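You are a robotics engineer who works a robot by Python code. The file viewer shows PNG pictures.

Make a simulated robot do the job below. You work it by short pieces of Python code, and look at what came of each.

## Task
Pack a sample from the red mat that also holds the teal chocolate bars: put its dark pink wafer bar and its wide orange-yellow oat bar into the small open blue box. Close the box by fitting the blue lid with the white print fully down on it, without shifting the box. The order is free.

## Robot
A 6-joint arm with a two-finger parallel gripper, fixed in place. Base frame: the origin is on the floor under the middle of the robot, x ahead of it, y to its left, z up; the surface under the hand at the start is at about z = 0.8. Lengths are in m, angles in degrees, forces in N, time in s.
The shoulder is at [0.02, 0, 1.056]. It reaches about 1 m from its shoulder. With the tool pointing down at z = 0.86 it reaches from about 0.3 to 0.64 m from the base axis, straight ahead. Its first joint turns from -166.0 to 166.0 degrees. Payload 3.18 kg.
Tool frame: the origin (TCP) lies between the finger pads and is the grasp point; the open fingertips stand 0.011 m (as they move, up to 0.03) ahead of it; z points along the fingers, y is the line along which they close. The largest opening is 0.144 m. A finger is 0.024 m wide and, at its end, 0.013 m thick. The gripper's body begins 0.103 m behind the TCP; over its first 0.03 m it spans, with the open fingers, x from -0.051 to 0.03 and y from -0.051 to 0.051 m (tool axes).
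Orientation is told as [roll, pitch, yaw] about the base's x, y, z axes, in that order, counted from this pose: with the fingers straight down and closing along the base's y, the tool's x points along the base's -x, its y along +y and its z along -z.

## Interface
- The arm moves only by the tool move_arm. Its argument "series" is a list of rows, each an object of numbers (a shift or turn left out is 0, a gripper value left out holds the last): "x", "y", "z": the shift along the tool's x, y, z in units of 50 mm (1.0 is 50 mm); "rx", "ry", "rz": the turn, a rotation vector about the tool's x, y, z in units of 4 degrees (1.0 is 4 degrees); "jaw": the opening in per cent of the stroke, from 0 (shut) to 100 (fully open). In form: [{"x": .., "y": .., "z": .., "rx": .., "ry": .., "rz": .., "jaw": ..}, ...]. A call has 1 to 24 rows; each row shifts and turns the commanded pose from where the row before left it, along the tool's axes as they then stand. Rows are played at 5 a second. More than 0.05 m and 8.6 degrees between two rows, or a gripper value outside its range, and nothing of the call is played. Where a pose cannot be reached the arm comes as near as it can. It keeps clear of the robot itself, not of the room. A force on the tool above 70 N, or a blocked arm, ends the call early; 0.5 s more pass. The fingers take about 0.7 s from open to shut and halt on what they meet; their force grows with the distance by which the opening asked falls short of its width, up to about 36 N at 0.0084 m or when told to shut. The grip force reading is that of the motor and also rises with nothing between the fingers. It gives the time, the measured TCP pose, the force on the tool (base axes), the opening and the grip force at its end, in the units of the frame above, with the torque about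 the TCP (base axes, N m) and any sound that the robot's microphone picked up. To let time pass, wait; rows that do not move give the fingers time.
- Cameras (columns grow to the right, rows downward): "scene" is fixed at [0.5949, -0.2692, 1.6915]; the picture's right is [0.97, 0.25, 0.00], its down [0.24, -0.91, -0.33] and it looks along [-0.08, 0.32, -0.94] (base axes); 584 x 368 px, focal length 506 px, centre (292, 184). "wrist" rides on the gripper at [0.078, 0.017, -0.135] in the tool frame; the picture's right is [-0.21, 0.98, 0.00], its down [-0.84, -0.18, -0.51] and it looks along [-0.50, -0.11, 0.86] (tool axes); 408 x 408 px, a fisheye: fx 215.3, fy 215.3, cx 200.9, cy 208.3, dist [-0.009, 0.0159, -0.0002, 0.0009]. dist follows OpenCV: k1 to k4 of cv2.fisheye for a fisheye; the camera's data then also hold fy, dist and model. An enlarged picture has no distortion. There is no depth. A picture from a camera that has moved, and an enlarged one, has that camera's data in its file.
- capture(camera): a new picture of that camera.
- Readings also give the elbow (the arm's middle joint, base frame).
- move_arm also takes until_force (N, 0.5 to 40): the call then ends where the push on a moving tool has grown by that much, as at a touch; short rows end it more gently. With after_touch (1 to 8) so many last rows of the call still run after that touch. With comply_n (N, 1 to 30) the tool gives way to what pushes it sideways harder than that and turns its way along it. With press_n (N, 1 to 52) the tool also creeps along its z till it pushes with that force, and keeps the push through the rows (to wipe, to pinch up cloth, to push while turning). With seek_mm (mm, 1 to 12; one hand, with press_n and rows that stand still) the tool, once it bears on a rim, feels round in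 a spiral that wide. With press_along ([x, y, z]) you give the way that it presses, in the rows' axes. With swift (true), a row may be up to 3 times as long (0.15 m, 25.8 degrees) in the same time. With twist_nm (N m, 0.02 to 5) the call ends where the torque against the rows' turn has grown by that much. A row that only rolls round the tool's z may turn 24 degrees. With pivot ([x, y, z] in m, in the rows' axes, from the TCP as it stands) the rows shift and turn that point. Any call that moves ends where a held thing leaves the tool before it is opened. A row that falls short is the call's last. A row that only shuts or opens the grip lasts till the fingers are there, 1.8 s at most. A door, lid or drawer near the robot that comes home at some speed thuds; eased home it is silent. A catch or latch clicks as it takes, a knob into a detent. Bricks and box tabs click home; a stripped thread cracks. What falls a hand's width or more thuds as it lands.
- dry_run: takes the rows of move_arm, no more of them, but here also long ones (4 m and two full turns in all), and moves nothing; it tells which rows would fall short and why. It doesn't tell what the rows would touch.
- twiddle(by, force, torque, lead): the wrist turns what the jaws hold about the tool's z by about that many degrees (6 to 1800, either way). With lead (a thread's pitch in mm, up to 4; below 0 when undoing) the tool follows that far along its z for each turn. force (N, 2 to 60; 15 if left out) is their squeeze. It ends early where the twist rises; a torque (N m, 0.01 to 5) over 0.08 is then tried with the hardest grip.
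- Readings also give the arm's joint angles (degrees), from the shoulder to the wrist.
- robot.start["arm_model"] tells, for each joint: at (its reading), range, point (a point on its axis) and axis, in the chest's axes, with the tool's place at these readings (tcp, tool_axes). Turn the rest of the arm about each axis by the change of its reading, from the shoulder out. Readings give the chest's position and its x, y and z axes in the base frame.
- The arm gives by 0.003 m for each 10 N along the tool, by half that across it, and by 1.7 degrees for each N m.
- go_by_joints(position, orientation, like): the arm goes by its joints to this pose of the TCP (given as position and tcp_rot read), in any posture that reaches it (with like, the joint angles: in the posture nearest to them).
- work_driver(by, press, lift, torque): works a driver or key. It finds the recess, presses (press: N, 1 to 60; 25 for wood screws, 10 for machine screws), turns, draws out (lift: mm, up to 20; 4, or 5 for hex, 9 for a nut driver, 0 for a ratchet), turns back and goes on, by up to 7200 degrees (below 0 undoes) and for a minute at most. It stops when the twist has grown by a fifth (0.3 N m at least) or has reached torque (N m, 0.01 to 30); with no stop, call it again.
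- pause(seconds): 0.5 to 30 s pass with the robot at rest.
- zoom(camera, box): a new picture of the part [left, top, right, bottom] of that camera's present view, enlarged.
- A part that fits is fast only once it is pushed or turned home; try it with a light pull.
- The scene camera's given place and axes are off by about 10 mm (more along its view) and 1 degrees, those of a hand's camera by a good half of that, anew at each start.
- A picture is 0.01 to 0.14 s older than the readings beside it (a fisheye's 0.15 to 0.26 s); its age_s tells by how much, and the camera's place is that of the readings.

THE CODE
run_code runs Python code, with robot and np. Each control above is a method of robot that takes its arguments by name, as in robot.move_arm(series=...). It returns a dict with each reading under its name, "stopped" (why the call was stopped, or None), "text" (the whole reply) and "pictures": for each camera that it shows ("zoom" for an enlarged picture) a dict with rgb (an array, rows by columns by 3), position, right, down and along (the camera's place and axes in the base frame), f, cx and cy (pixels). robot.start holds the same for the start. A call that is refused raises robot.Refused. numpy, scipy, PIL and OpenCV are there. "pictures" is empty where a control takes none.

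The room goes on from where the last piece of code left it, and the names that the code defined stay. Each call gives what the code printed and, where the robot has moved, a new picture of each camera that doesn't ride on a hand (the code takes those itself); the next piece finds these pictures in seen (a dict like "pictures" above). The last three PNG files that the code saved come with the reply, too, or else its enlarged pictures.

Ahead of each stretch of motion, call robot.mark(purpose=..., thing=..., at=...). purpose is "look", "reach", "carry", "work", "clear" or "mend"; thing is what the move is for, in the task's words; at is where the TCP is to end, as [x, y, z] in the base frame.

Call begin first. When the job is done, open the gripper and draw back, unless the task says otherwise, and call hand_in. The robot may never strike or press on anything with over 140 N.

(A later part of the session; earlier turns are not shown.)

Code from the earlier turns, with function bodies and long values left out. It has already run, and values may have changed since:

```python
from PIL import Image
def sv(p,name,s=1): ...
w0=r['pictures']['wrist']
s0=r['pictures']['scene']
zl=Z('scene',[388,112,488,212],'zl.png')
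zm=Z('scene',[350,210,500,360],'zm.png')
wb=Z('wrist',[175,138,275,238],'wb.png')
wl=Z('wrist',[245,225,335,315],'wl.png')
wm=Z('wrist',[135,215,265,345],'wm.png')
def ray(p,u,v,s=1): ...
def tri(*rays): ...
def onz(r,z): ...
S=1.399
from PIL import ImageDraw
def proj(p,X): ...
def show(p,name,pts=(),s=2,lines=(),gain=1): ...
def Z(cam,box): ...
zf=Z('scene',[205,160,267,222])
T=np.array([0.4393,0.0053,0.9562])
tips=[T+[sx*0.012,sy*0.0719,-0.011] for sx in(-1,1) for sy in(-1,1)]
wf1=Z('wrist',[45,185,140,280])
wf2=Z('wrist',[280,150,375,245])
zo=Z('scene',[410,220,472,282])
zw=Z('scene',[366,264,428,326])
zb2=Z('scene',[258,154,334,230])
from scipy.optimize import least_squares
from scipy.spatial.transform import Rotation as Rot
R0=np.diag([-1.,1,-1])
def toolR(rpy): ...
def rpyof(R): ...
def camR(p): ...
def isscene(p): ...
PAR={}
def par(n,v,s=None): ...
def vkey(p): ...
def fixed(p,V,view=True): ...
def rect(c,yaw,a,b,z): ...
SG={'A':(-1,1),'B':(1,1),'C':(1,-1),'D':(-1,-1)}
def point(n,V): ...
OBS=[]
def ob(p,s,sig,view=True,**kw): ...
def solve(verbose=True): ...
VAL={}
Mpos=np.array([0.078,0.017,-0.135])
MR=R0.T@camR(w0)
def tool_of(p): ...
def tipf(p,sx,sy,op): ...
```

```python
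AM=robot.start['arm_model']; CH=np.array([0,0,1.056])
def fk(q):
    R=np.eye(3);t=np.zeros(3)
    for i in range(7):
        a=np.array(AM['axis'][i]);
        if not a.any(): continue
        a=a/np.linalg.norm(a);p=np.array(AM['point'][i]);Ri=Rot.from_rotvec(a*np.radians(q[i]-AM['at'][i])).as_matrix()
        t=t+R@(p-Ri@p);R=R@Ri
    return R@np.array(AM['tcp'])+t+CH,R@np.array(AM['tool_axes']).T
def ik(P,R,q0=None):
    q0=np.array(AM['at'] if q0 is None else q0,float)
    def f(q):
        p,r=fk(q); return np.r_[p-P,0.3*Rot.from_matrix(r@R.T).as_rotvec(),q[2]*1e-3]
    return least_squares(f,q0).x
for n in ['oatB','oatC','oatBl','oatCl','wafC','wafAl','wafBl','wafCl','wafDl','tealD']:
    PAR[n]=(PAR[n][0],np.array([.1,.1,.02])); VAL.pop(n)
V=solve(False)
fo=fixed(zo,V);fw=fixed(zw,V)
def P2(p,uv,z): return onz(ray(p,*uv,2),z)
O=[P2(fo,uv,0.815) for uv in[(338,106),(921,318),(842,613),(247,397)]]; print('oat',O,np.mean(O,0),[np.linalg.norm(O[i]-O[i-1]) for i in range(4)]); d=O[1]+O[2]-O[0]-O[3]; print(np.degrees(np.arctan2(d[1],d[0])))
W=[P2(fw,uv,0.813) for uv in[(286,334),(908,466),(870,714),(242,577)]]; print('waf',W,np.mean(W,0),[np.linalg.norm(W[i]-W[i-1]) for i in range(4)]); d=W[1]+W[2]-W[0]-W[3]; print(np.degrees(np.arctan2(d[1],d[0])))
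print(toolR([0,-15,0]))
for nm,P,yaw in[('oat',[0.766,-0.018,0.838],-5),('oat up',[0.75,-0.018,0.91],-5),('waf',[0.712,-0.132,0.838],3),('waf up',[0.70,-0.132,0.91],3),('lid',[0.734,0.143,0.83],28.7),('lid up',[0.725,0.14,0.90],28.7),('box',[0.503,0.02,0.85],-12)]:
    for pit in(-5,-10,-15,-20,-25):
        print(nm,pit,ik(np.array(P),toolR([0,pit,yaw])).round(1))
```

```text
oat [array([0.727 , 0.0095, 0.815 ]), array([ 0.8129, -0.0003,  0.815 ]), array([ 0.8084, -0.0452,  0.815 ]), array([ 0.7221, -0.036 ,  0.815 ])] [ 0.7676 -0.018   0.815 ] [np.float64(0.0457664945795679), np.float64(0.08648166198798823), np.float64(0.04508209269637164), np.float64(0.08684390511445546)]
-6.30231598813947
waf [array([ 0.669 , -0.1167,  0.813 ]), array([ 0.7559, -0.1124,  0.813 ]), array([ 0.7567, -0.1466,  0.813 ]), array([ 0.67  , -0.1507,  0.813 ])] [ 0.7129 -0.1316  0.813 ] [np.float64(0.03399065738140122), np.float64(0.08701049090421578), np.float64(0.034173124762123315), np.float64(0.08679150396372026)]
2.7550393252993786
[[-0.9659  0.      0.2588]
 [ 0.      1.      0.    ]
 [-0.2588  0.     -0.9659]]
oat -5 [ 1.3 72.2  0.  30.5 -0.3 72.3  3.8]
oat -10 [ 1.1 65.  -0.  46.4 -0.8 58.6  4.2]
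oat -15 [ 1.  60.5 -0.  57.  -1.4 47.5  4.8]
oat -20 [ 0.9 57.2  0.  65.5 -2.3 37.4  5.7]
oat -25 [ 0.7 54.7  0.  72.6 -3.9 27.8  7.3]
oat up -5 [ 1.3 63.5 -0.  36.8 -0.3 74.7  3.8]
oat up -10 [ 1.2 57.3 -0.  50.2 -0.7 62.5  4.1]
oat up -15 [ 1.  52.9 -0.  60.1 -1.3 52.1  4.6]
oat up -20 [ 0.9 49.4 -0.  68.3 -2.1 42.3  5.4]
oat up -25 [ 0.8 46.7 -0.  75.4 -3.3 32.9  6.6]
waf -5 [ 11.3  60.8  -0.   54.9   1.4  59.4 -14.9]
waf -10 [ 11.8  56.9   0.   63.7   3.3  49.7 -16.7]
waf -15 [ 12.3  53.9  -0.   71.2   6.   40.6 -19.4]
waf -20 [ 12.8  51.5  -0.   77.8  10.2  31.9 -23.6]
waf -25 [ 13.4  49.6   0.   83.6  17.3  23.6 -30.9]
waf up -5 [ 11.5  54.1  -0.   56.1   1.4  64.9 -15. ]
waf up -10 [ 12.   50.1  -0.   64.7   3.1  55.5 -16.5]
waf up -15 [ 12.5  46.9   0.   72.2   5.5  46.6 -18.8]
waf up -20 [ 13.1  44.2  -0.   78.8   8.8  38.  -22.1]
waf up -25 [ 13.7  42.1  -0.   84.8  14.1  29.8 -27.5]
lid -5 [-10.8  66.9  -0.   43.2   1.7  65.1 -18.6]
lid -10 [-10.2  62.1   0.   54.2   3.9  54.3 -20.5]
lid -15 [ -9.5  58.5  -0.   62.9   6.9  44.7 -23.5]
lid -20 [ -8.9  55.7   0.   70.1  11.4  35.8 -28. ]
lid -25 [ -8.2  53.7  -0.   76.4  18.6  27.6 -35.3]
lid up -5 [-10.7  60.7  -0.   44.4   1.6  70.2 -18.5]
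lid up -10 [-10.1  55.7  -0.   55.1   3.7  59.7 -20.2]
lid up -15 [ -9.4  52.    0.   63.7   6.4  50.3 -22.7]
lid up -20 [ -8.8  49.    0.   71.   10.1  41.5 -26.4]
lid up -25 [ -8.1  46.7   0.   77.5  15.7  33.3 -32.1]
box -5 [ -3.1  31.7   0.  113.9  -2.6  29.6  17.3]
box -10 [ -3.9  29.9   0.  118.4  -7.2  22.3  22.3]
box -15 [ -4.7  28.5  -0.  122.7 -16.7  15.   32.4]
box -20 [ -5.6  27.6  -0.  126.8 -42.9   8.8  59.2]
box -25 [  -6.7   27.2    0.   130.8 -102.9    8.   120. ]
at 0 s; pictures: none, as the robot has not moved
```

```python
from scipy.spatial.transform import Slerp
from scipy.interpolate import BSpline
STROKE=0.144
last=robot.start
def pose(): return np.array(last['position']),toolR(last['tcp_rot'])
def curve(pts,n=400):
    pts=np.array(pts,float);k=min(3,len(pts)-1);m=len(pts)
    t=np.r_[np.zeros(k),np.linspace(0,1,m-k+1),np.ones(k)]
    return BSpline(t,pts,k)(np.linspace(0,1,n))
def plan(via,R1,jaw=None,v=0.17,rot=(0,1),jw=(0,0.8),start=None,nmin=3):
    P,R=pose() if start is None else start
    C=curve([P]+list(via)); s=np.r_[0,np.cumsum(np.linalg.norm(np.diff(C,axis=0),axis=1))]
    ang=np.degrees(Rot.from_matrix(R1@R.T).magnitude())
    n=int(min(24,max(nmin,np.ceil(s[-1]/v*5*1.3),np.ceil(ang/(rot[1]-rot[0])/4))))
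    tt=(np.arange(n)+.5)/n; w=np.minimum(1,np.minimum(tt,1-tt)/0.25+0.08); u=np.cumsum(w)/w.sum()
    sl=Slerp([0,1],Rot.from_matrix([R,R1])); rows=[];poses=[]; j0=last['opening']
    for x in u:
        p=np.array([np.interp(x*s[-1],s,C[:,i]) for i in range(3)]) if s[-1]>1e-9 else P
        r=sl(np.clip((x-rot[0])/(rot[1]-rot[0]),0,1)).as_matrix()
        d=R.T@(p-P)/0.05; a=np.degrees(Rot.from_matrix(R.T@r).as_rotvec())/4
        row=dict(zip(['x','y','z','rx','ry','rz'],[float(round(k,4)) for k in np.r_[d,a]]))
        if jaw is not None: row['jaw']=float(np.clip(100*(j0+(jaw-j0)*np.clip((x-jw[0])/(jw[1]-jw[0]),0,1))/STROKE,0,100))
        rows.append(row);poses.append((p,r));P,R=p,r
    return rows,poses
def check(poses):
    q=last['joint angles'];Q=[]
    for p,r in poses: q=ik(p,r,q);Q.append(q)
    Q=np.array(Q);print('n',len(Q),'jmin',Q.min(0).round(1),'jmax',Q.max(0).round(1)); return Q
def run(rows,**kw):
    global last
    last=robot.move_arm(series=rows,**kw); print(last['text']); return last
Ro=toolR([0,-14,-6.3]); oatC=np.array([0.7676,-0.018,0.812])
pre=oatC-0.085*Ro[:,2]
rows,poses=plan([[0.62,-0.005,0.95],pre],Ro,jaw=0.062); Q=check(poses)
print(robot.dry_run(series=rows)['text'])
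assert Q[:,5].max()<54.5
robot.mark(purpose='reach',thing='wide orange-yellow oat bar',at=[float(x) for x in oatC-0.03*Ro[:,2]])
run(rows); print(pre)
w1=robot.capture(camera='wrist')['pictures']['wrist']; sv(w1,'a.png',2)
```

```text
n 13 jmin [-0.6 16.9 -0.  60.3 -1.7 47.1  0.6] jmax [  0.8  54.    0.  115.6   0.1  51.8   6.4]
every row is in reach
clock: 3.0
position: [0.7461, -0.0185, 0.8933]
tcp_rot: [-0.3, -13.6, -6.1]
force: [-0.3, -0.1, 0.8]
moment: [-0.02, 0.01, -0.02]
opening: 0.0616
finger_force: 0.1
joint angles: [0.9, 54.0, 0.0, 60.4, -1.9, 51.9, 6.3]
elbow: [0.3617, -0.0031, 1.2564]
joints allow a turn about the tool's z of: [160.0, -180.0]
chest position: [-0.0002, -0.0007, 1.0568]
chest axes: [[1.0, 0.0, 0.0], [0.0, 1.0, 0.0], [0.0, 0.0, 1.0]]
[ 0.7472 -0.0157  0.8945]
at 3 s; pictures: scene, a.png
```

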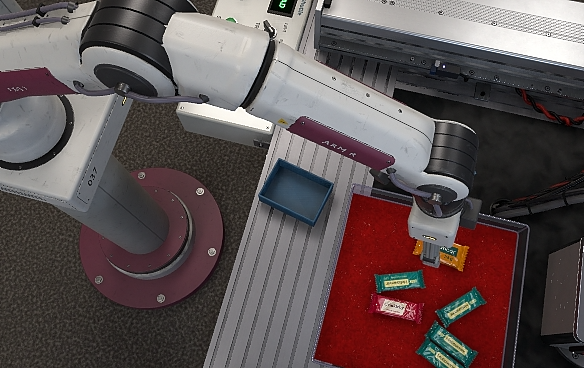

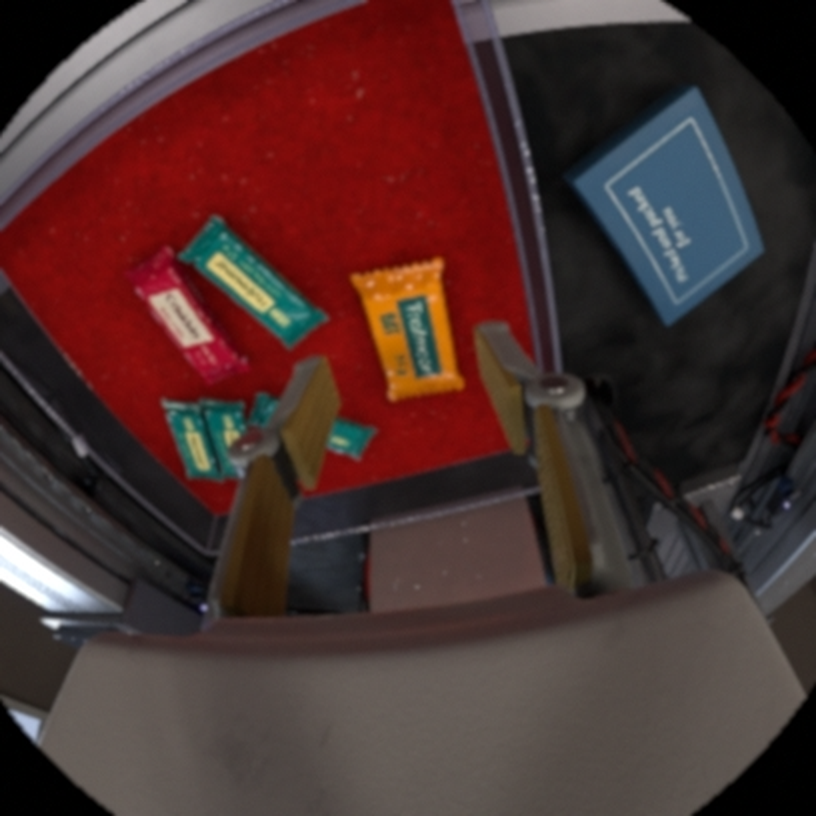

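```python
print(tool_of(w1)[0],rpyof(tool_of(w1)[1]),fk(last['joint angles'])[0], tool_of(w0)[0])
w1o=Z('wrist',[150,118,252,220]); show(w1o,'a.png')
w1w=Z('wrist',[58,95,170,207]); show(w1w,'b.png',gain=1.3)
w1l=Z('wrist',[272,38,400,166]); show(w1l,'c.png',gain=1.5)
for p in(w1,w1o,w1w,w1l): print(p['position'],p['along'],p['f'])
```

```text
[ 0.7462 -0.0187  0.8931] [ -0.3141 -13.75    -6.1974] [ 0.746  -0.0183  0.8939] [0.4391 0.0037 0.9573]
[0.6409 0.0106 1.0056] [ 0.6708 -0.1833 -0.7187] 215.3
[0.6409 0.0106 1.0056] [ 0.6708 -0.1833 -0.7187] 793.1
[0.6409 0.0106 1.0056] [ 0.6708 -0.1833 -0.7187] 552.0
[0.6409 0.0106 1.0056] [ 0.6708 -0.1833 -0.7187] 210.6
at 3 s; pictures: a.png, b.png, c.png
```

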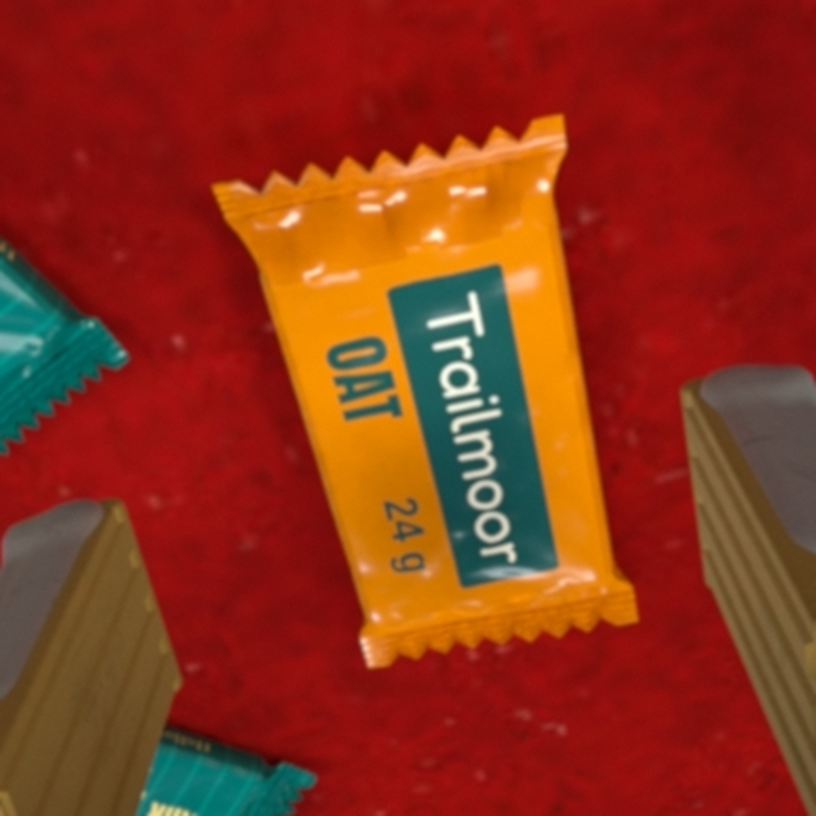

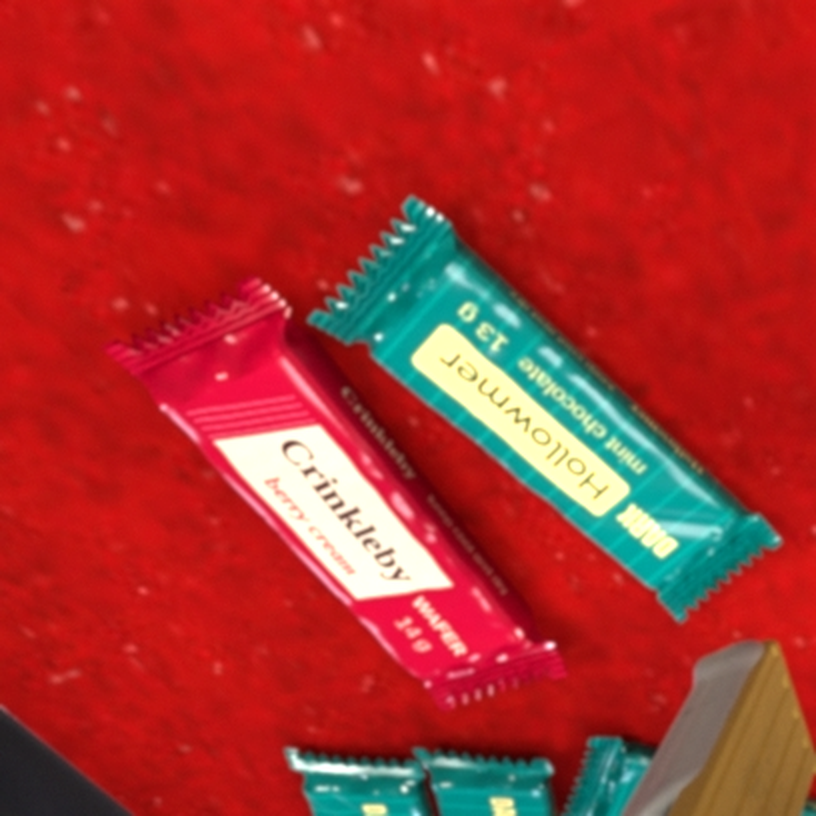

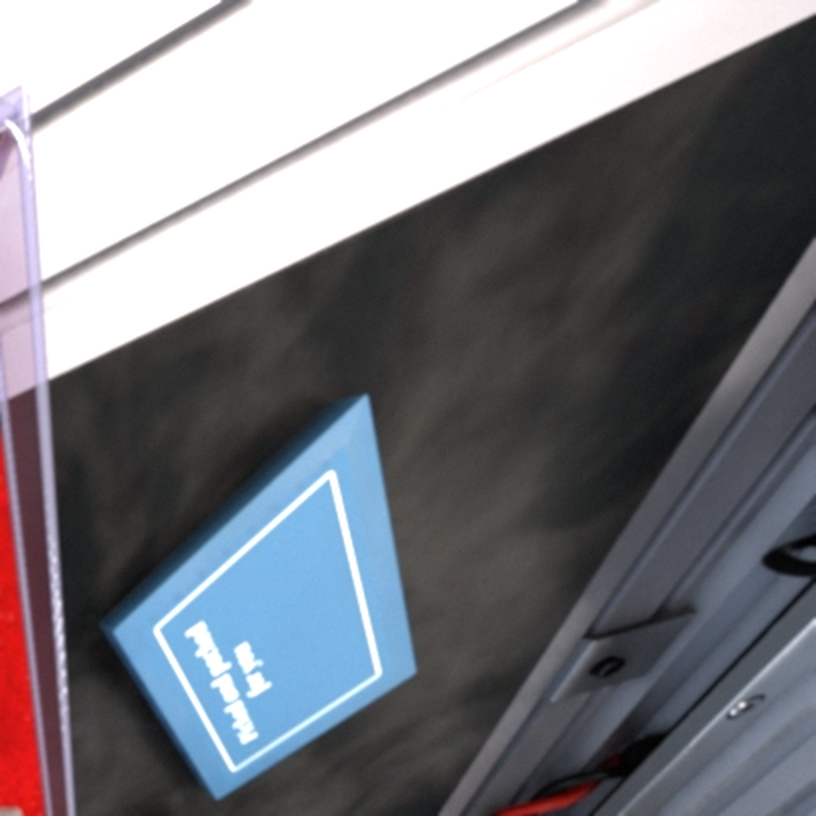

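```python
import cv2
ob(w1o,2,2.5,oatA=(564,114),oatD=(211,185),oatB=(639,621),oatC=(367,668),oatAl=(501,264),oatDl=(387,288),oatBl=(558,570),oatCl=(461,588))
ob(w1w,2,2.5,wafA=(254,277),wafD=(105,349),wafB=(568,675),wafC=(446,710),wafAl=(320,425),wafDl=(214,441),wafBl=(454,588),wafCl=(357,599),tealA=(413,195),tealD=(307,320),tealB=(782,542),tealC=(679,622))
ob(w1l,2,2,lidA=(368,394),lidB=(417,672),lidC=(219,800),lidD=(113,631),lidDb=(99,625),lidAp=(333,472),lidBp=(379,675),lidCp=(233,771),lidDp=(156,629))
V=solve()
def tipmeas(p,uv,y):
    T,R=tool_of(p);o,d=ray(fixed(p,V,False),*uv,2);o=R.T@(o-T);d=R.T@d
    return o+d*(y-o[1])/d[1],[o+d*(x-o[0])/d[0] for x in(0.012,-0.012)]
for uv,y in[((122,501),-.0308),((182,683),-.0308),((682,388),.0308),((705,582),.0308)]: print(tipmeas(w1o,uv,y))
def ortho(p,z,x0,x1,y0,y1,res=0.0003):
    X,Y=np.meshgrid(np.arange(x0,x1,res),np.arange(y1,y0,-res));uv=proj(fixed(p,V),np.stack([X,Y,X*0+z],-1)).astype(np.float32)-0.5
    return cv2.remap(np.array(p['rgb']).astype(np.uint8),uv[...,0],uv[...,1],cv2.INTER_CUBIC)
def hp(a):
    a=a[...,1].astype(np.float32); return cv2.GaussianBlur(a,(0,0),1.5)-cv2.GaussianBlur(a,(0,0),8)
for z in np.arange(0.800,0.8131,0.001):
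    a=hp(ortho(zw,z,0.63,0.66,-0.14,-0.075));b=hp(ortho(w1w,z,0.63,0.66,-0.14,-0.075))
    c=hp(ortho(zo,z,0.69,0.715,-0.045,0.01));d=hp(ortho(w1o,z,0.69,0.715,-0.045,0.01))
    print(round(z,3),np.corrcoef(a.ravel(),b.ravel())[0,1].round(2),np.corrcoef(c.ravel(),d.ravel())[0,1].round(2))
```

```text
s_t [-0.0056 -0.0155  0.0126] +- [0.0033 0.004  0.0026]
s_r [-0.0093 -0.0176  0.0015] +- [0.0045 0.0039 0.0023]
w_t [-0.0007  0.0056  0.0042] +- [0.0006 0.0006 0.0007]
w_r [-0.003  -0.0057  0.0023] +- [0.0026 0.0031 0.0022]
box [ 0.5055  0.0202 -0.2113  0.1109  0.0808  0.8267  0.0031] +- [0.0006 0.0006 0.0026 0.0004 0.0003 0.0013 0.0001]
ztab [0.7932] +- [0.0015]
zfloor [0.7968] +- [0.0014]
lid [0.7442 0.1471 0.4988 0.1166 0.0864 0.8089 0.7936 0.0925 0.0617] +- [0.0012 0.0009 0.0031 0.0006 0.0004 0.0014 0.0015 0.0006 0.0004]
tip [0.0121 0.0109] +- [0.0002 0.0006]
v0.3611,0.0207,1.0923 [-0.      0.0005 -0.      0.0002  0.0001 -0.0004] +- [0.0006 0.0006 0.0006 0.0013 0.0013 0.0012]
oatA [0.7348 0.0082 0.8123] +- [0.0011 0.0007 0.0016]
oatD [ 0.7301 -0.0376  0.8093] +- [0.0011 0.0007 0.0015]
oatB [ 0.8238 -0.0009  0.8079] +- [0.0014 0.0008 0.0016]
oatC [ 0.8192 -0.0468  0.8068] +- [0.0014 0.0009 0.0016]
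oatAl [ 0.7515 -0.0049  0.813 ] +- [0.0012 0.0007 0.0016]
oatDl [ 0.7501 -0.0204  0.8121] +- [0.0012 0.0007 0.0015]
oatBl [ 0.8048 -0.0104  0.8127] +- [0.0014 0.0008 0.0016]
oatCl [ 0.8035 -0.0259  0.8122] +- [0.0013 0.0008 0.0016]
wafA [ 0.6751 -0.12    0.8084] +- [0.0009 0.0008 0.0014]
wafD [ 0.6766 -0.1547  0.8058] +- [0.0009 0.0009 0.0014]
wafB [ 0.7641 -0.1165  0.8098] +- [0.0012 0.0009 0.0015]
wafC [ 0.7658 -0.1508  0.8055] +- [0.0012 0.001  0.0016]
wafAl [ 0.6992 -0.1264  0.8104] +- [0.001  0.0009 0.0015]
wafBl [ 0.7359 -0.125   0.8111] +- [0.0011 0.0009 0.0015]
wafCl [ 0.7319 -0.145   0.811 ] +- [0.0011 0.0009 0.0015]
wafDl [ 0.6954 -0.1465  0.8104] +- [0.001  0.0009 0.0015]
tealA [ 0.6732 -0.0888  0.8048] +- [0.0009 0.0008 0.0015]
tealB [ 0.7523 -0.06    0.8047] +- [0.0012 0.0008 0.0015]
tealC [ 0.7633 -0.0896  0.8041] +- [0.0012 0.0008 0.0015]
tealD [ 0.684  -0.1186  0.8054] +- [0.0009 0.0008 0.0015]
v0.6409,0.0106,1.0056 [-0.0003  0.0001  0.0003  0.0003 -0.      0.0003] +- [0.0006 0.0006 0.0006 0.0013 0.0014 0.0012]
res 61 wafA wrist [-2.0509 -0.654 ]
res 73 <function <lambda> at 0x7fddb931aa20> scene [-0.4244 -2.3793]
cost 26.727874896038756 159
(array([ 0.0118, -0.0308,  0.0286]), [array([ 0.012 , -0.0307,  0.0281]), array([-0.012 , -0.0491,  0.0937])])
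(array([-0.0117, -0.0308,  0.0286]), [array([ 0.012 , -0.0178, -0.0178]), array([-0.012 , -0.031 ,  0.0293])])
(array([0.0127, 0.0308, 0.0258]), [array([0.012 , 0.031 , 0.0277]), array([-0.012 ,  0.0375,  0.0932])])
(array([-0.0115,  0.0308,  0.0287]), [array([ 0.012 ,  0.0263, -0.0175]), array([-0.012 ,  0.0309,  0.0297])])
0.8 0.19 -0.03
0.801 -0.04 -0.03
0.802 -0.11 -0.03
0.803 -0.06 -0.02
0.804 0.02 -0.01
0.805 0.09 -0.01
0.806 0.1 -0.0
0.807 0.06 0.01
0.808 0.04 0.01
0.809 0.03 0.0
0.81 0.02 0.0
0.811 0.01 0.01
0.812 0.02 0.01
0.813 0.02 0.01
at 3 s; pictures: none, as the robot has not moved
```

```python
for z in np.arange(0.794,0.8011,0.0005):
    a=hp(ortho(zw,z,0.637,0.667,-0.14,-0.075));b=hp(ortho(w1w,z,0.637,0.667,-0.14,-0.075))
    c=hp(ortho(zo,z,0.75,0.80,0.008,0.022));d=hp(ortho(w1o,z,0.75,0.80,0.008,0.022))
    print(round(z,4),np.corrcoef(a.ravel(),b.ravel())[0,1].round(2),np.corrcoef(c.ravel(),d.ravel())[0,1].round(2))
zf1=Z('scene',[402,222,464,284])
T,R=tool_of(w1)
tips=[T+R@[sx*0.012,sy*0.0308,0.0286] for sx in(-1,1) for sy in(-1,1)]+[T+R@[sx*0.012,-0.0308-0.013,0.0286] for sx in(-1,1)]
show(fixed(zf1,V),'a.png',tips)
T,R=tool_of(w0)
tips=[T+R@[sx*0.012,sy*0.0719,0.011] for sx in(-1,1) for sy in(-1,1)]+[T+R@[sx*0.012,-0.0719-0.013,0.011] for sx in(-1,1)]
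show(fixed(zf,V),'b.png',tips)
```

```text
0.794 -0.1 -0.01
0.7945 -0.08 0.01
0.795 -0.03 0.04
0.7955 0.07 0.06
0.796 0.21 0.08
0.7965 0.38 0.09
0.797 0.54 0.11
0.7975 0.68 0.12
0.798 0.74 0.13
0.7985 0.71 0.12
0.799 0.59 0.12
0.7995 0.42 0.1
0.8 0.24 0.09
0.8005 0.08 0.07
0.801 -0.03 0.06
at 3 s; pictures: a.png, b.png
```

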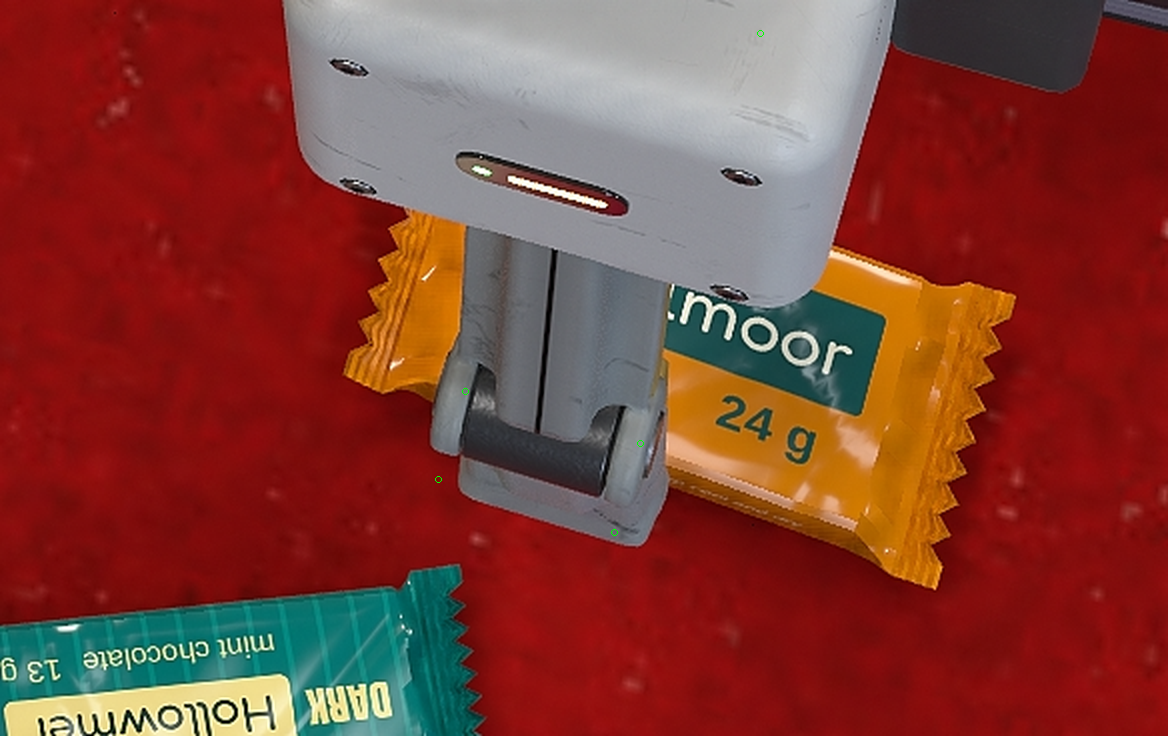

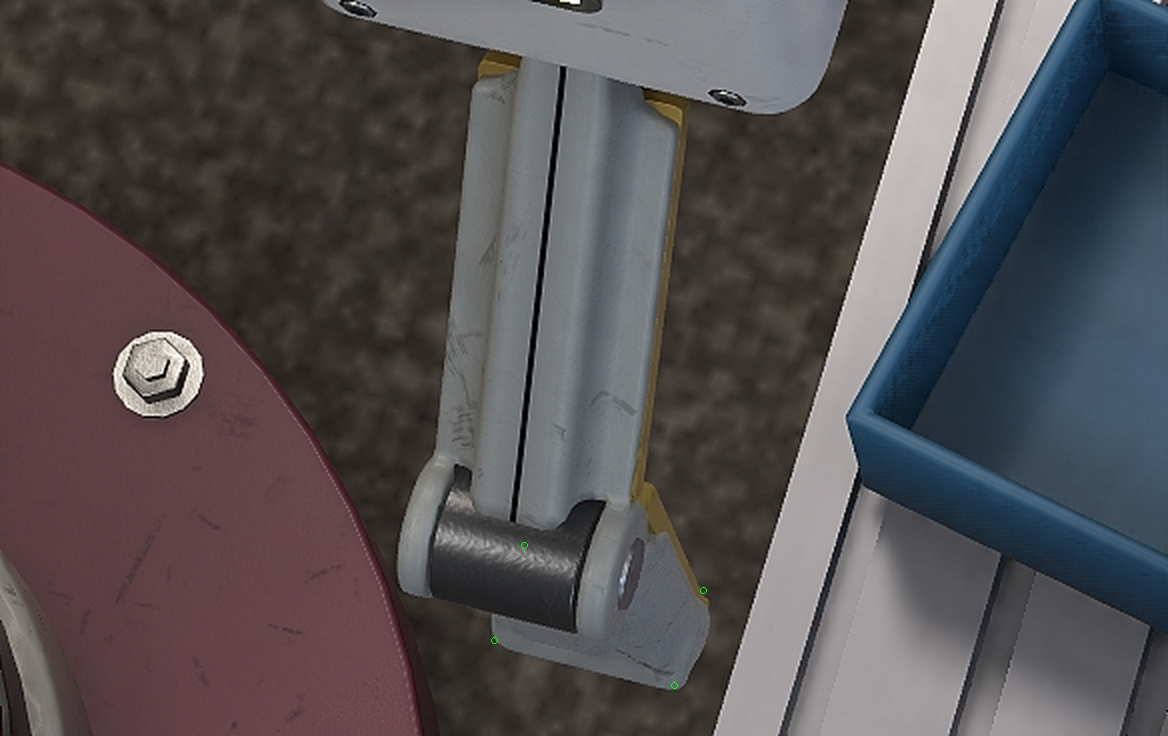

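```python
def true_tool(w,V):
    T,R=tool_of(w)
    if vkey(w) not in V: return T,R
    e=V[vkey(w)];D=Rot.from_rotvec(e[3:]).as_matrix();o=np.array(w['position'])
    return o+e[:3]+D@(T-o),D@R
def toolpt(w,g):
    def f(V):
        T,R=true_tool(w,V); return T+R@g(V)
    return f
def toolpt0(w,g):
    T,R=tool_of(w); return lambda V:T+R@g(V)
par('scLL',[0.02,-0.05,-0.11],0.02);par('scLR',[-0.02,-0.05,-0.11],0.02);par('scUR',[-0.02,-0.05,-0.14],0.02);par('tz1',0.0286,0.001);par('fth',0.013,0.0005)
def sob(p,w,g,uv,sig=2): OBS.append((p,toolpt(w,g),np.array(uv)/2,sig/2,False))
sob(zf,w0,lambda V:V['scLL'],(357,8));sob(zf,w0,lambda V:V['scLR'],(728,97));sob(zb2,w0,lambda V:V['scUR'],(85,17))
sob(zf1,w1,lambda V:V['scLL'],(358,187));sob(zf1,w1,lambda V:V['scLR'],(729,293));sob(zf1,w1,lambda V:V['scUR'],(741,177))
sob(zf,w0,lambda V:np.array([0,-0.0719-V['fth'][0],V['tip'][1]-.001]),(587,668),3)
sob(zf1,w1,lambda V:np.array([0,-0.0308-V['fth'][0],V['tz1'][0]-.001]),(548,522),3)
for uv,sx,sy in[((122,501),1,-1),((182,683),-1,-1),((682,385),1,1),((705,582),-1,1)]:
    OBS.append((w1o,toolpt0(w1,lambda V,sx=sx,sy=sy:np.array([sx*V['tip'][0],sy*.0308,V['tz1'][0]])),np.array(uv)/2,1.5,False))
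ob(zw,2,2.5,mat1=(377,28),mat2=(127,503),mat3=(53,374))
for z in(0.798,):
    for uv in[(377,28),(127,503),(53,374),(230,22)]: print(proj(fixed(w1w,V),P2(fixed(zw,V),uv,z))*2)
```

```text
[539.2215 189.334 ]
[ 74.5275 219.3583]
[73.351  93.7115]
[436.3842  59.5713]
at 3 s; pictures: none, as the robot has not moved
```

```python
OBS[:]=[o for o in OBS if o[1]!='mat1'];PAR.pop('mat1')
ob(zw,2,3,mat4=(230,22));ob(w1w,2,3,mat2=(74,222),mat3=(70,95),mat4=(430,62))
V=solve()
print(true_tool(w1,V)[0])
for n in('oat','waf'):
    P=np.array([V[n+k] for k in'ABCD']);d=P[1]+P[2]-P[0]-P[3];print(n,P.mean(0),np.degrees(np.arctan2(d[1],d[0])),np.linalg.norm(d)/2,np.linalg.norm(P[0]-P[3]),np.mean([V[n+k+'l'][2] for k in'ABCD']))
a=ortho(zm,0.812,0.65,0.87,-0.2,0.03,0.00025);im=Image.fromarray(a);d=ImageDraw.Draw(im)
for x in np.arange(0.66,0.87,0.02): d.line([((x-.65)/.00025,0),((x-.65)/.00025,920)],fill=(90,90,90));d.text(((x-.65)/.00025,0),'%.2f'%x)
for y in np.arange(-0.2,0.03,0.02): d.line([(0,(.03-y)/.00025),(880,(.03-y)/.00025)],fill=(90,90,90));d.text((0,(.03-y)/.00025),'%.2f'%y)
im.save('a.png')
```

```text
s_t [-0.007  -0.0156  0.0195] +- [0.0028 0.0031 0.0026]
s_r [-0.0089 -0.0167  0.0017] +- [0.0037 0.0034 0.0021]
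w_t [-0.0007  0.0062  0.0037] +- [0.0006 0.0006 0.0006]
w_r [ 0.0005 -0.0064  0.0027] +- [0.0027 0.0029 0.002 ]
box [ 0.505   0.0202 -0.2121  0.1101  0.0802  0.8287  0.0031] +- [0.0006 0.0005 0.0025 0.0004 0.0003 0.0011 0.0001]
ztab [0.7953] +- [0.0014]
zfloor [0.799] +- [0.0013]
lid [0.7415 0.1458 0.4976 0.1155 0.0856 0.8112 0.796  0.0916 0.0611] +- [0.0012 0.0008 0.0029 0.0006 0.0004 0.0013 0.0014 0.0006 0.0004]
tip [0.0119 0.0107] +- [0.0001 0.0005]
v0.3611,0.0207,1.0923 [ 0.0005  0.0003 -0.0001  0.0006 -0.0015 -0.0003] +- [0.0005 0.0005 0.0006 0.0012 0.0015 0.0011]
oatA [0.7321 0.0081 0.8146] +- [0.0012 0.0007 0.0015]
oatD [ 0.7275 -0.0372  0.8116] +- [0.0011 0.0007 0.0014]
oatB [ 0.8204 -0.0009  0.8098] +- [0.0015 0.0008 0.0016]
oatC [ 0.8158 -0.0463  0.8087] +- [0.0015 0.0008 0.0015]
oatAl [ 0.7487 -0.0049  0.8153] +- [0.0012 0.0007 0.0015]
oatDl [ 0.7473 -0.0202  0.8143] +- [0.0012 0.0007 0.0014]
oatBl [ 0.8015 -0.0103  0.8148] +- [0.0014 0.0008 0.0015]
oatCl [ 0.8002 -0.0256  0.8142] +- [0.0014 0.0008 0.0015]
wafA [ 0.6729 -0.1189  0.8108] +- [0.001  0.0008 0.0013]
wafD [ 0.6744 -0.1532  0.8082] +- [0.001  0.0008 0.0013]
wafB [ 0.7611 -0.1154  0.812 ] +- [0.0013 0.0008 0.0014]
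wafC [ 0.7628 -0.1493  0.8076] +- [0.0013 0.0009 0.0015]
wafAl [ 0.6968 -0.1252  0.8127] +- [0.001  0.0008 0.0014]
wafBl [ 0.7332 -0.1237  0.8133] +- [0.0012 0.0008 0.0015]
wafCl [ 0.7292 -0.1435  0.8132] +- [0.0012 0.0009 0.0014]
wafDl [ 0.6931 -0.1451  0.8127] +- [0.001  0.0008 0.0014]
tealA [ 0.6711 -0.088   0.8071] +- [0.001  0.0007 0.0014]
tealB [ 0.7494 -0.0594  0.807 ] +- [0.0012 0.0007 0.0015]
tealC [ 0.7603 -0.0888  0.8064] +- [0.0013 0.0008 0.0014]
tealD [ 0.6818 -0.1175  0.8078] +- [0.001  0.0008 0.0014]
v0.6409,0.0106,1.0056 [-0.0011  0.0001  0.0003 -0.0003  0.0018  0.0003] +- [0.0008 0.0005 0.0006 0.0011 0.0017 0.0012]
scLL [ 0.0186 -0.052  -0.1242] +- [0.001  0.0014 0.0042]
scLR [-0.023  -0.0522 -0.1249] +- [0.0009 0.0015 0.0043]
scUR [-0.0228 -0.0521 -0.1661] +- [0.001  0.0016 0.0045]
tz1 [0.0291] +- [0.0007]
fth [0.0133] +- [0.0004]
mat2 [ 0.6572 -0.1465  0.801 ] +- [0.0009 0.0008 0.0015]
mat3 [ 0.643  -0.1316  0.8014] +- [0.0009 0.0008 0.0015]
mat4 [ 0.6569 -0.0759  0.8024] +- [0.0009 0.0007 0.0016]
res 110 <function toolpt.<locals>.f at 0x7fddadb81440> scene [-4.7409 -2.0095]
cost 44.18720013842798 186
[ 0.7449 -0.0186  0.8933]
oat [ 0.7739 -0.0191  0.8112] -5.8504607067379375 0.08881840643781604 0.04568436473973173 0.8146416843828039
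waf [ 0.7178 -0.1342  0.8097] 2.399224625424733 0.08834366150926551 0.03447601966223685 0.8130098267514904
at 3 s; pictures: a.png
```

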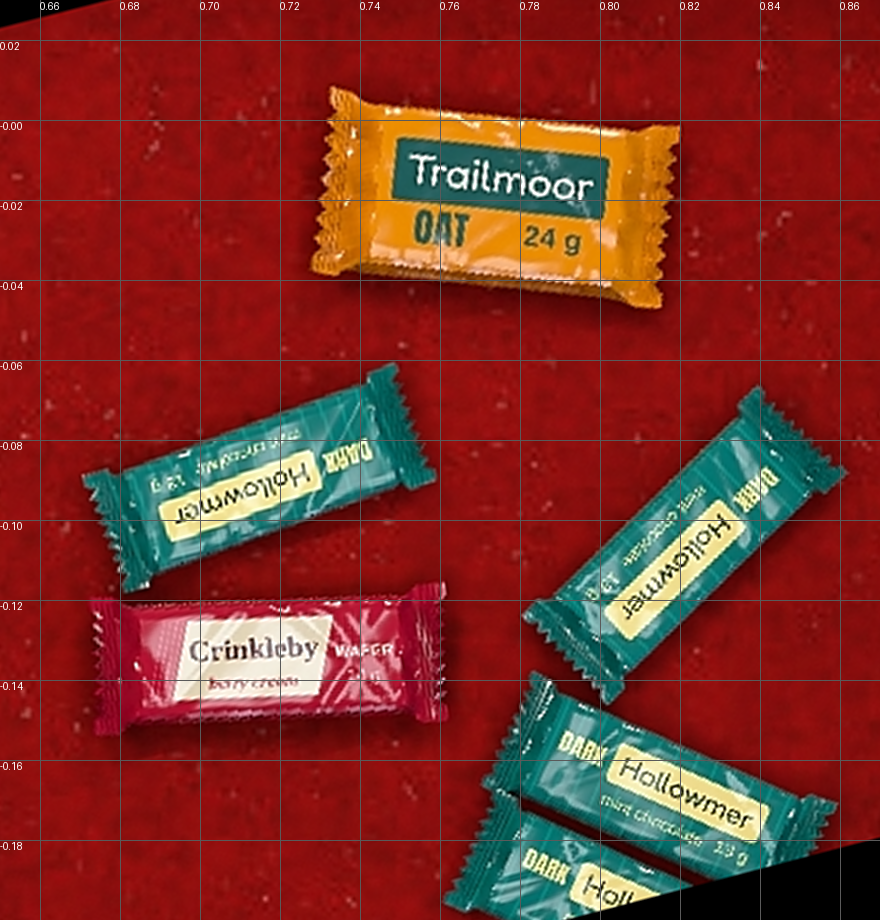

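```python
Ro=toolR([0,-13.7,-5.9]); g=np.array([0.7749,-0.0192,0.8055])-0.030*Ro[:,2]
st=true_tool(w1,V)
rows,poses=plan([g],Ro,jaw=0.056,v=0.09,start=st); check(poses)
run(rows)
if abs(last['force'][2])<6:
    run([{'jaw':100*0.0355/STROKE}])
w2=robot.capture(camera='wrist')['pictures']['wrist']
w2o=Z('wrist',[135,130,265,260]); show(w2o,'a.png'); print(g)
```

```text
n 5 jmin [ 0.9 54.9 -0.  53.7 -2.  50.4  5.7] jmax [ 1.  62.2  0.  59.9 -1.5 51.7  6.3]
clock: 4.4
position: [0.7718, -0.0175, 0.8363]
tcp_rot: [-0.1, -14.2, -6.2]
force: [-2.0, -0.4, 3.4]
moment: [0.02, 0.07, 0.01]
opening: 0.0569
finger_force: 0.0
joint angles: [0.9, 62.2, 0.0, 53.3, -1.7, 50.4, 6.3]
elbow: [0.3873, -0.007, 1.2081]
joints allow a turn about the tool's z of: [160.0, -170.0]
chest position: [-0.0003, -0.0007, 1.0568]
chest axes: [[1.0, 0.0, 0.0001], [0.0, 1.0, 0.0], [-0.0001, 0.0, 1.0]]
clock: 5.5
position: [0.772, -0.018, 0.8365]
tcp_rot: [-0.2, -14.4, -6.2]
force: [-0.4, -0.6, 4.0]
mean force: [-0.72, -0.22, 3.33]
moment: [-0.06, 0.05, 0.0]
opening: 0.0403
finger_force: 14.6
joint angles: [0.9, 62.1, 0.0, 53.6, -1.8, 50.0, 6.3]
elbow: [0.3871, -0.0063, 1.2062]
joints allow a turn about the tool's z of: [160.0, -170.0]
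chest position: [-0.0003, -0.0007, 1.0568]
chest axes: [[1.0, 0.0, 0.0001], [0.0, 1.0, 0.0], [-0.0001, 0.0, 1.0]]
[ 0.7678 -0.0185  0.8346]
at 6 s; pictures: scene, a.png
```

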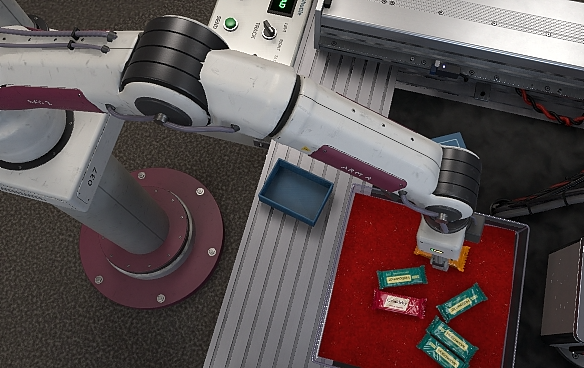

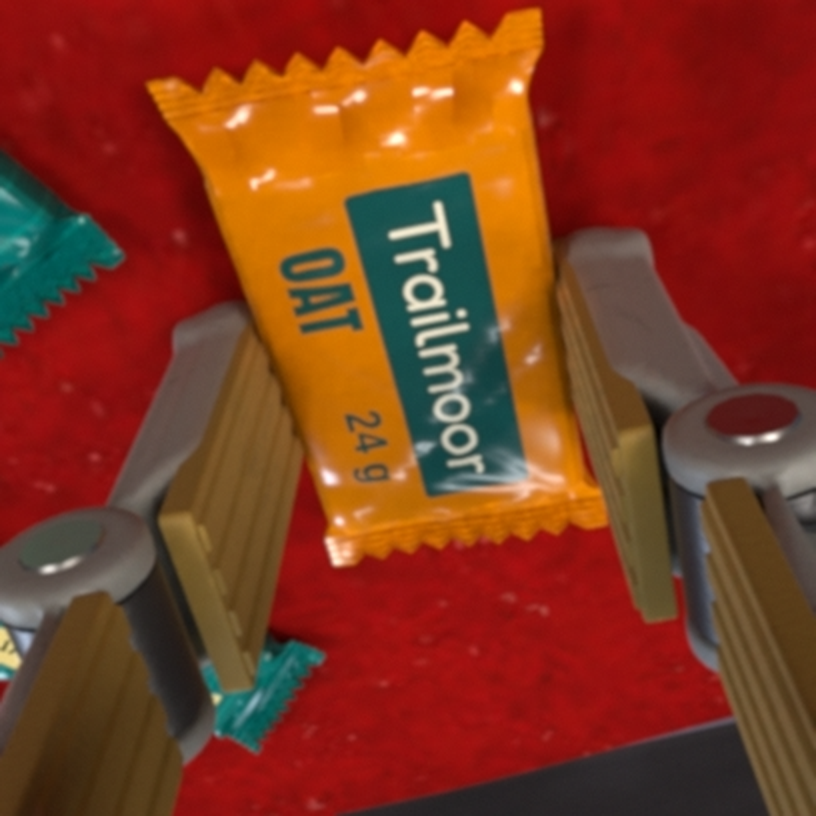

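```python
s2=robot.capture(camera='scene')['pictures']['scene']
a=np.array(s0['rgb'])[100:,280:];b=np.array(s2['rgb'])[100:,280:]
Image.fromarray(np.hstack([a,b]).astype(np.uint8)).resize((304*2*2+300,int(268*2.49)),Image.LANCZOS).save('a.png')
zm2=Z('scene',[350,210,500,360]);
Image.fromarray(((np.array(zm['rgb']).astype(float)+np.array(zm2['rgb']))/2).astype(np.uint8)).resize((1168,736),Image.LANCZOS).save('b.png')
sv(w2,'c.png',2)
```

```text
at 10 s; pictures: a.png, b.png, c.png
```

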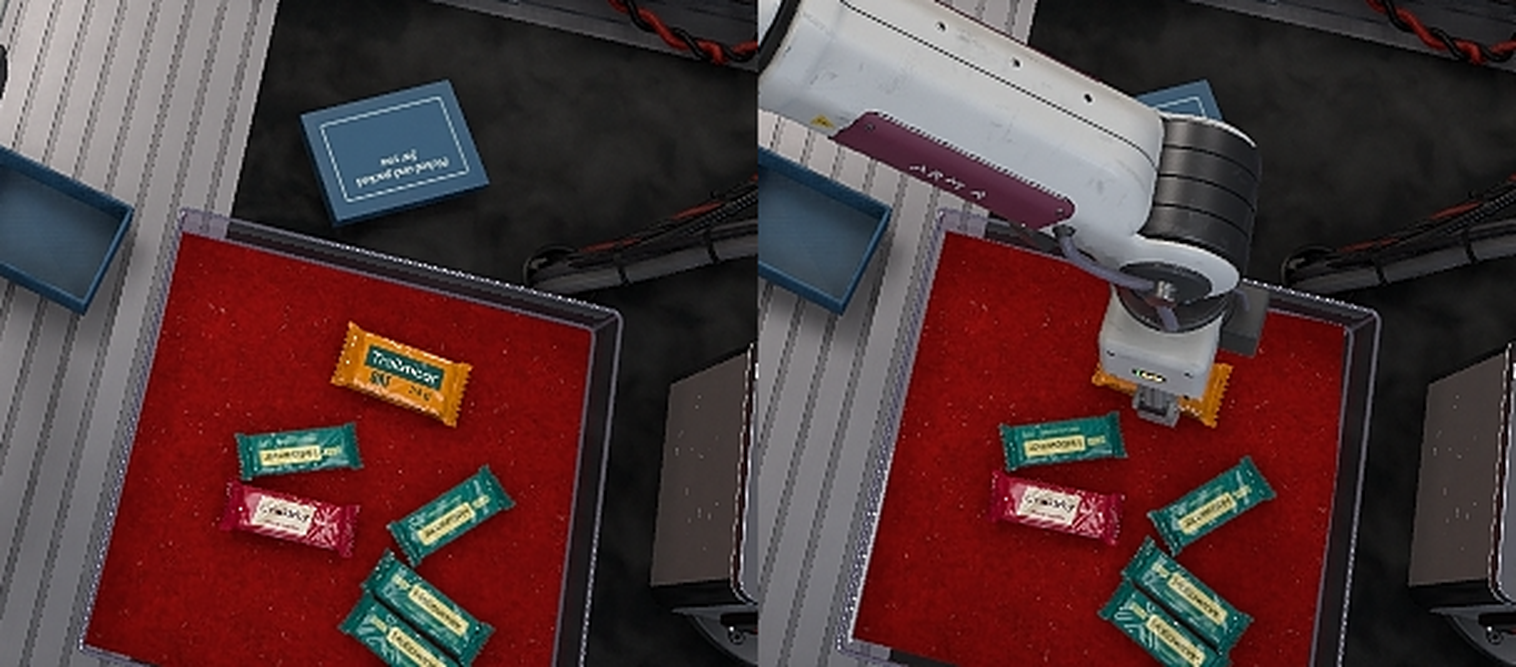

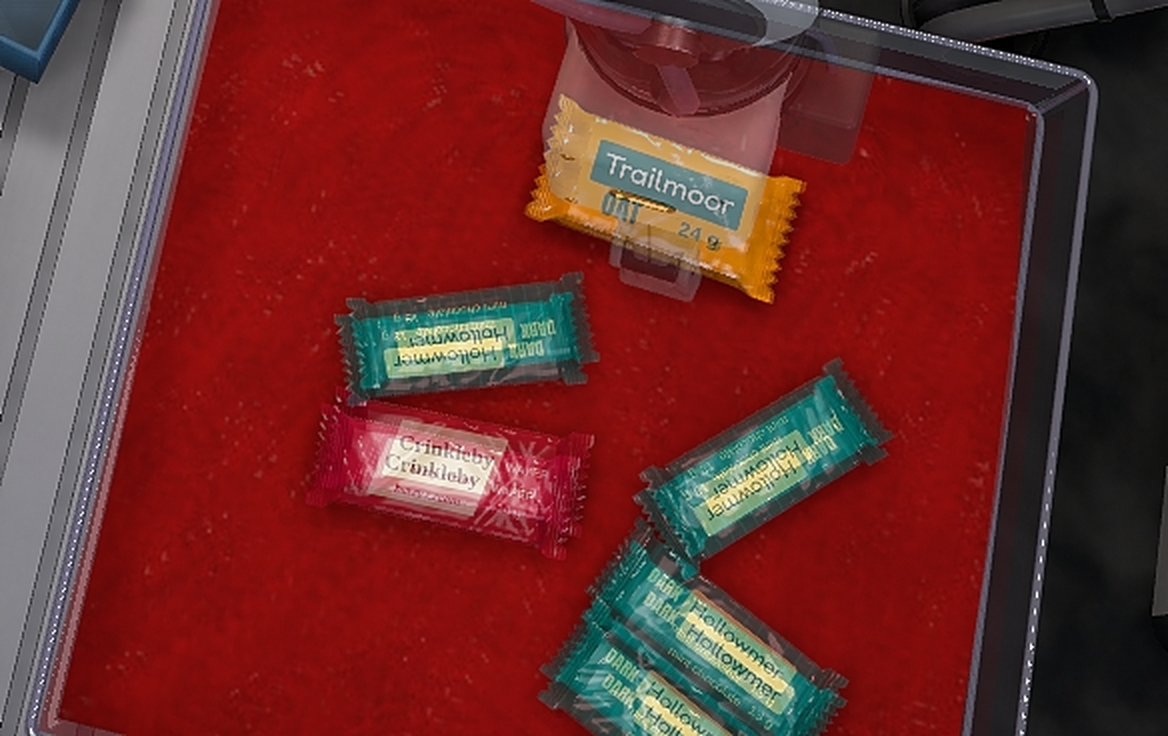

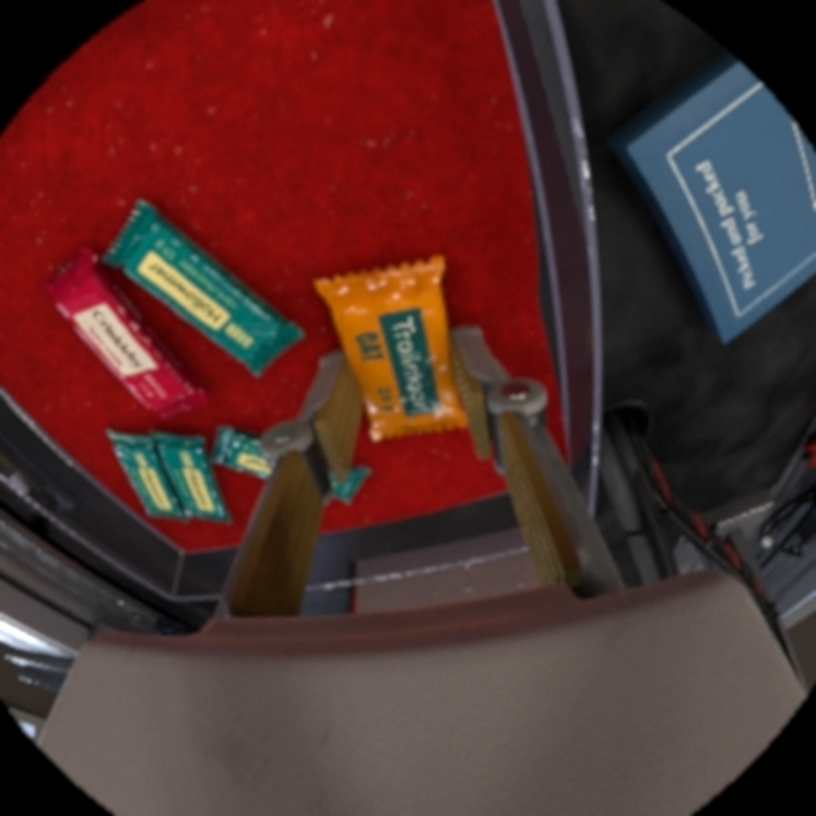

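```python
w2l=Z('wrist',[300,60,400,180]); 
lp=[point('lid'+k+s,V) for k in'ABCD' for s in('','p','b')]
show(fixed(w2l,V),'a.png',lp,gain=1.2)
zf2=Z('scene',[410,220,472,282]); T,R=tool_of(w2)
show(fixed(zf2,V),'b.png',[T+R@V[k] for k in('scLL','scLR','scUR')]+[T+R@[sx*0.012,-0.0202-0.0133,0.029] for sx in(-1,1)])
print(w2['position'],w2l['position'],T,rpyof(R),fk(last['joint angles'])[0])
```

```text
[0.6652 0.011  0.9497] [0.6653 0.0107 0.9497] [ 0.7719 -0.0182  0.8385] [ -0.0622 -14.4629  -6.3952] [ 0.7711 -0.0182  0.8372]
at 14 s; pictures: a.png, b.png
```

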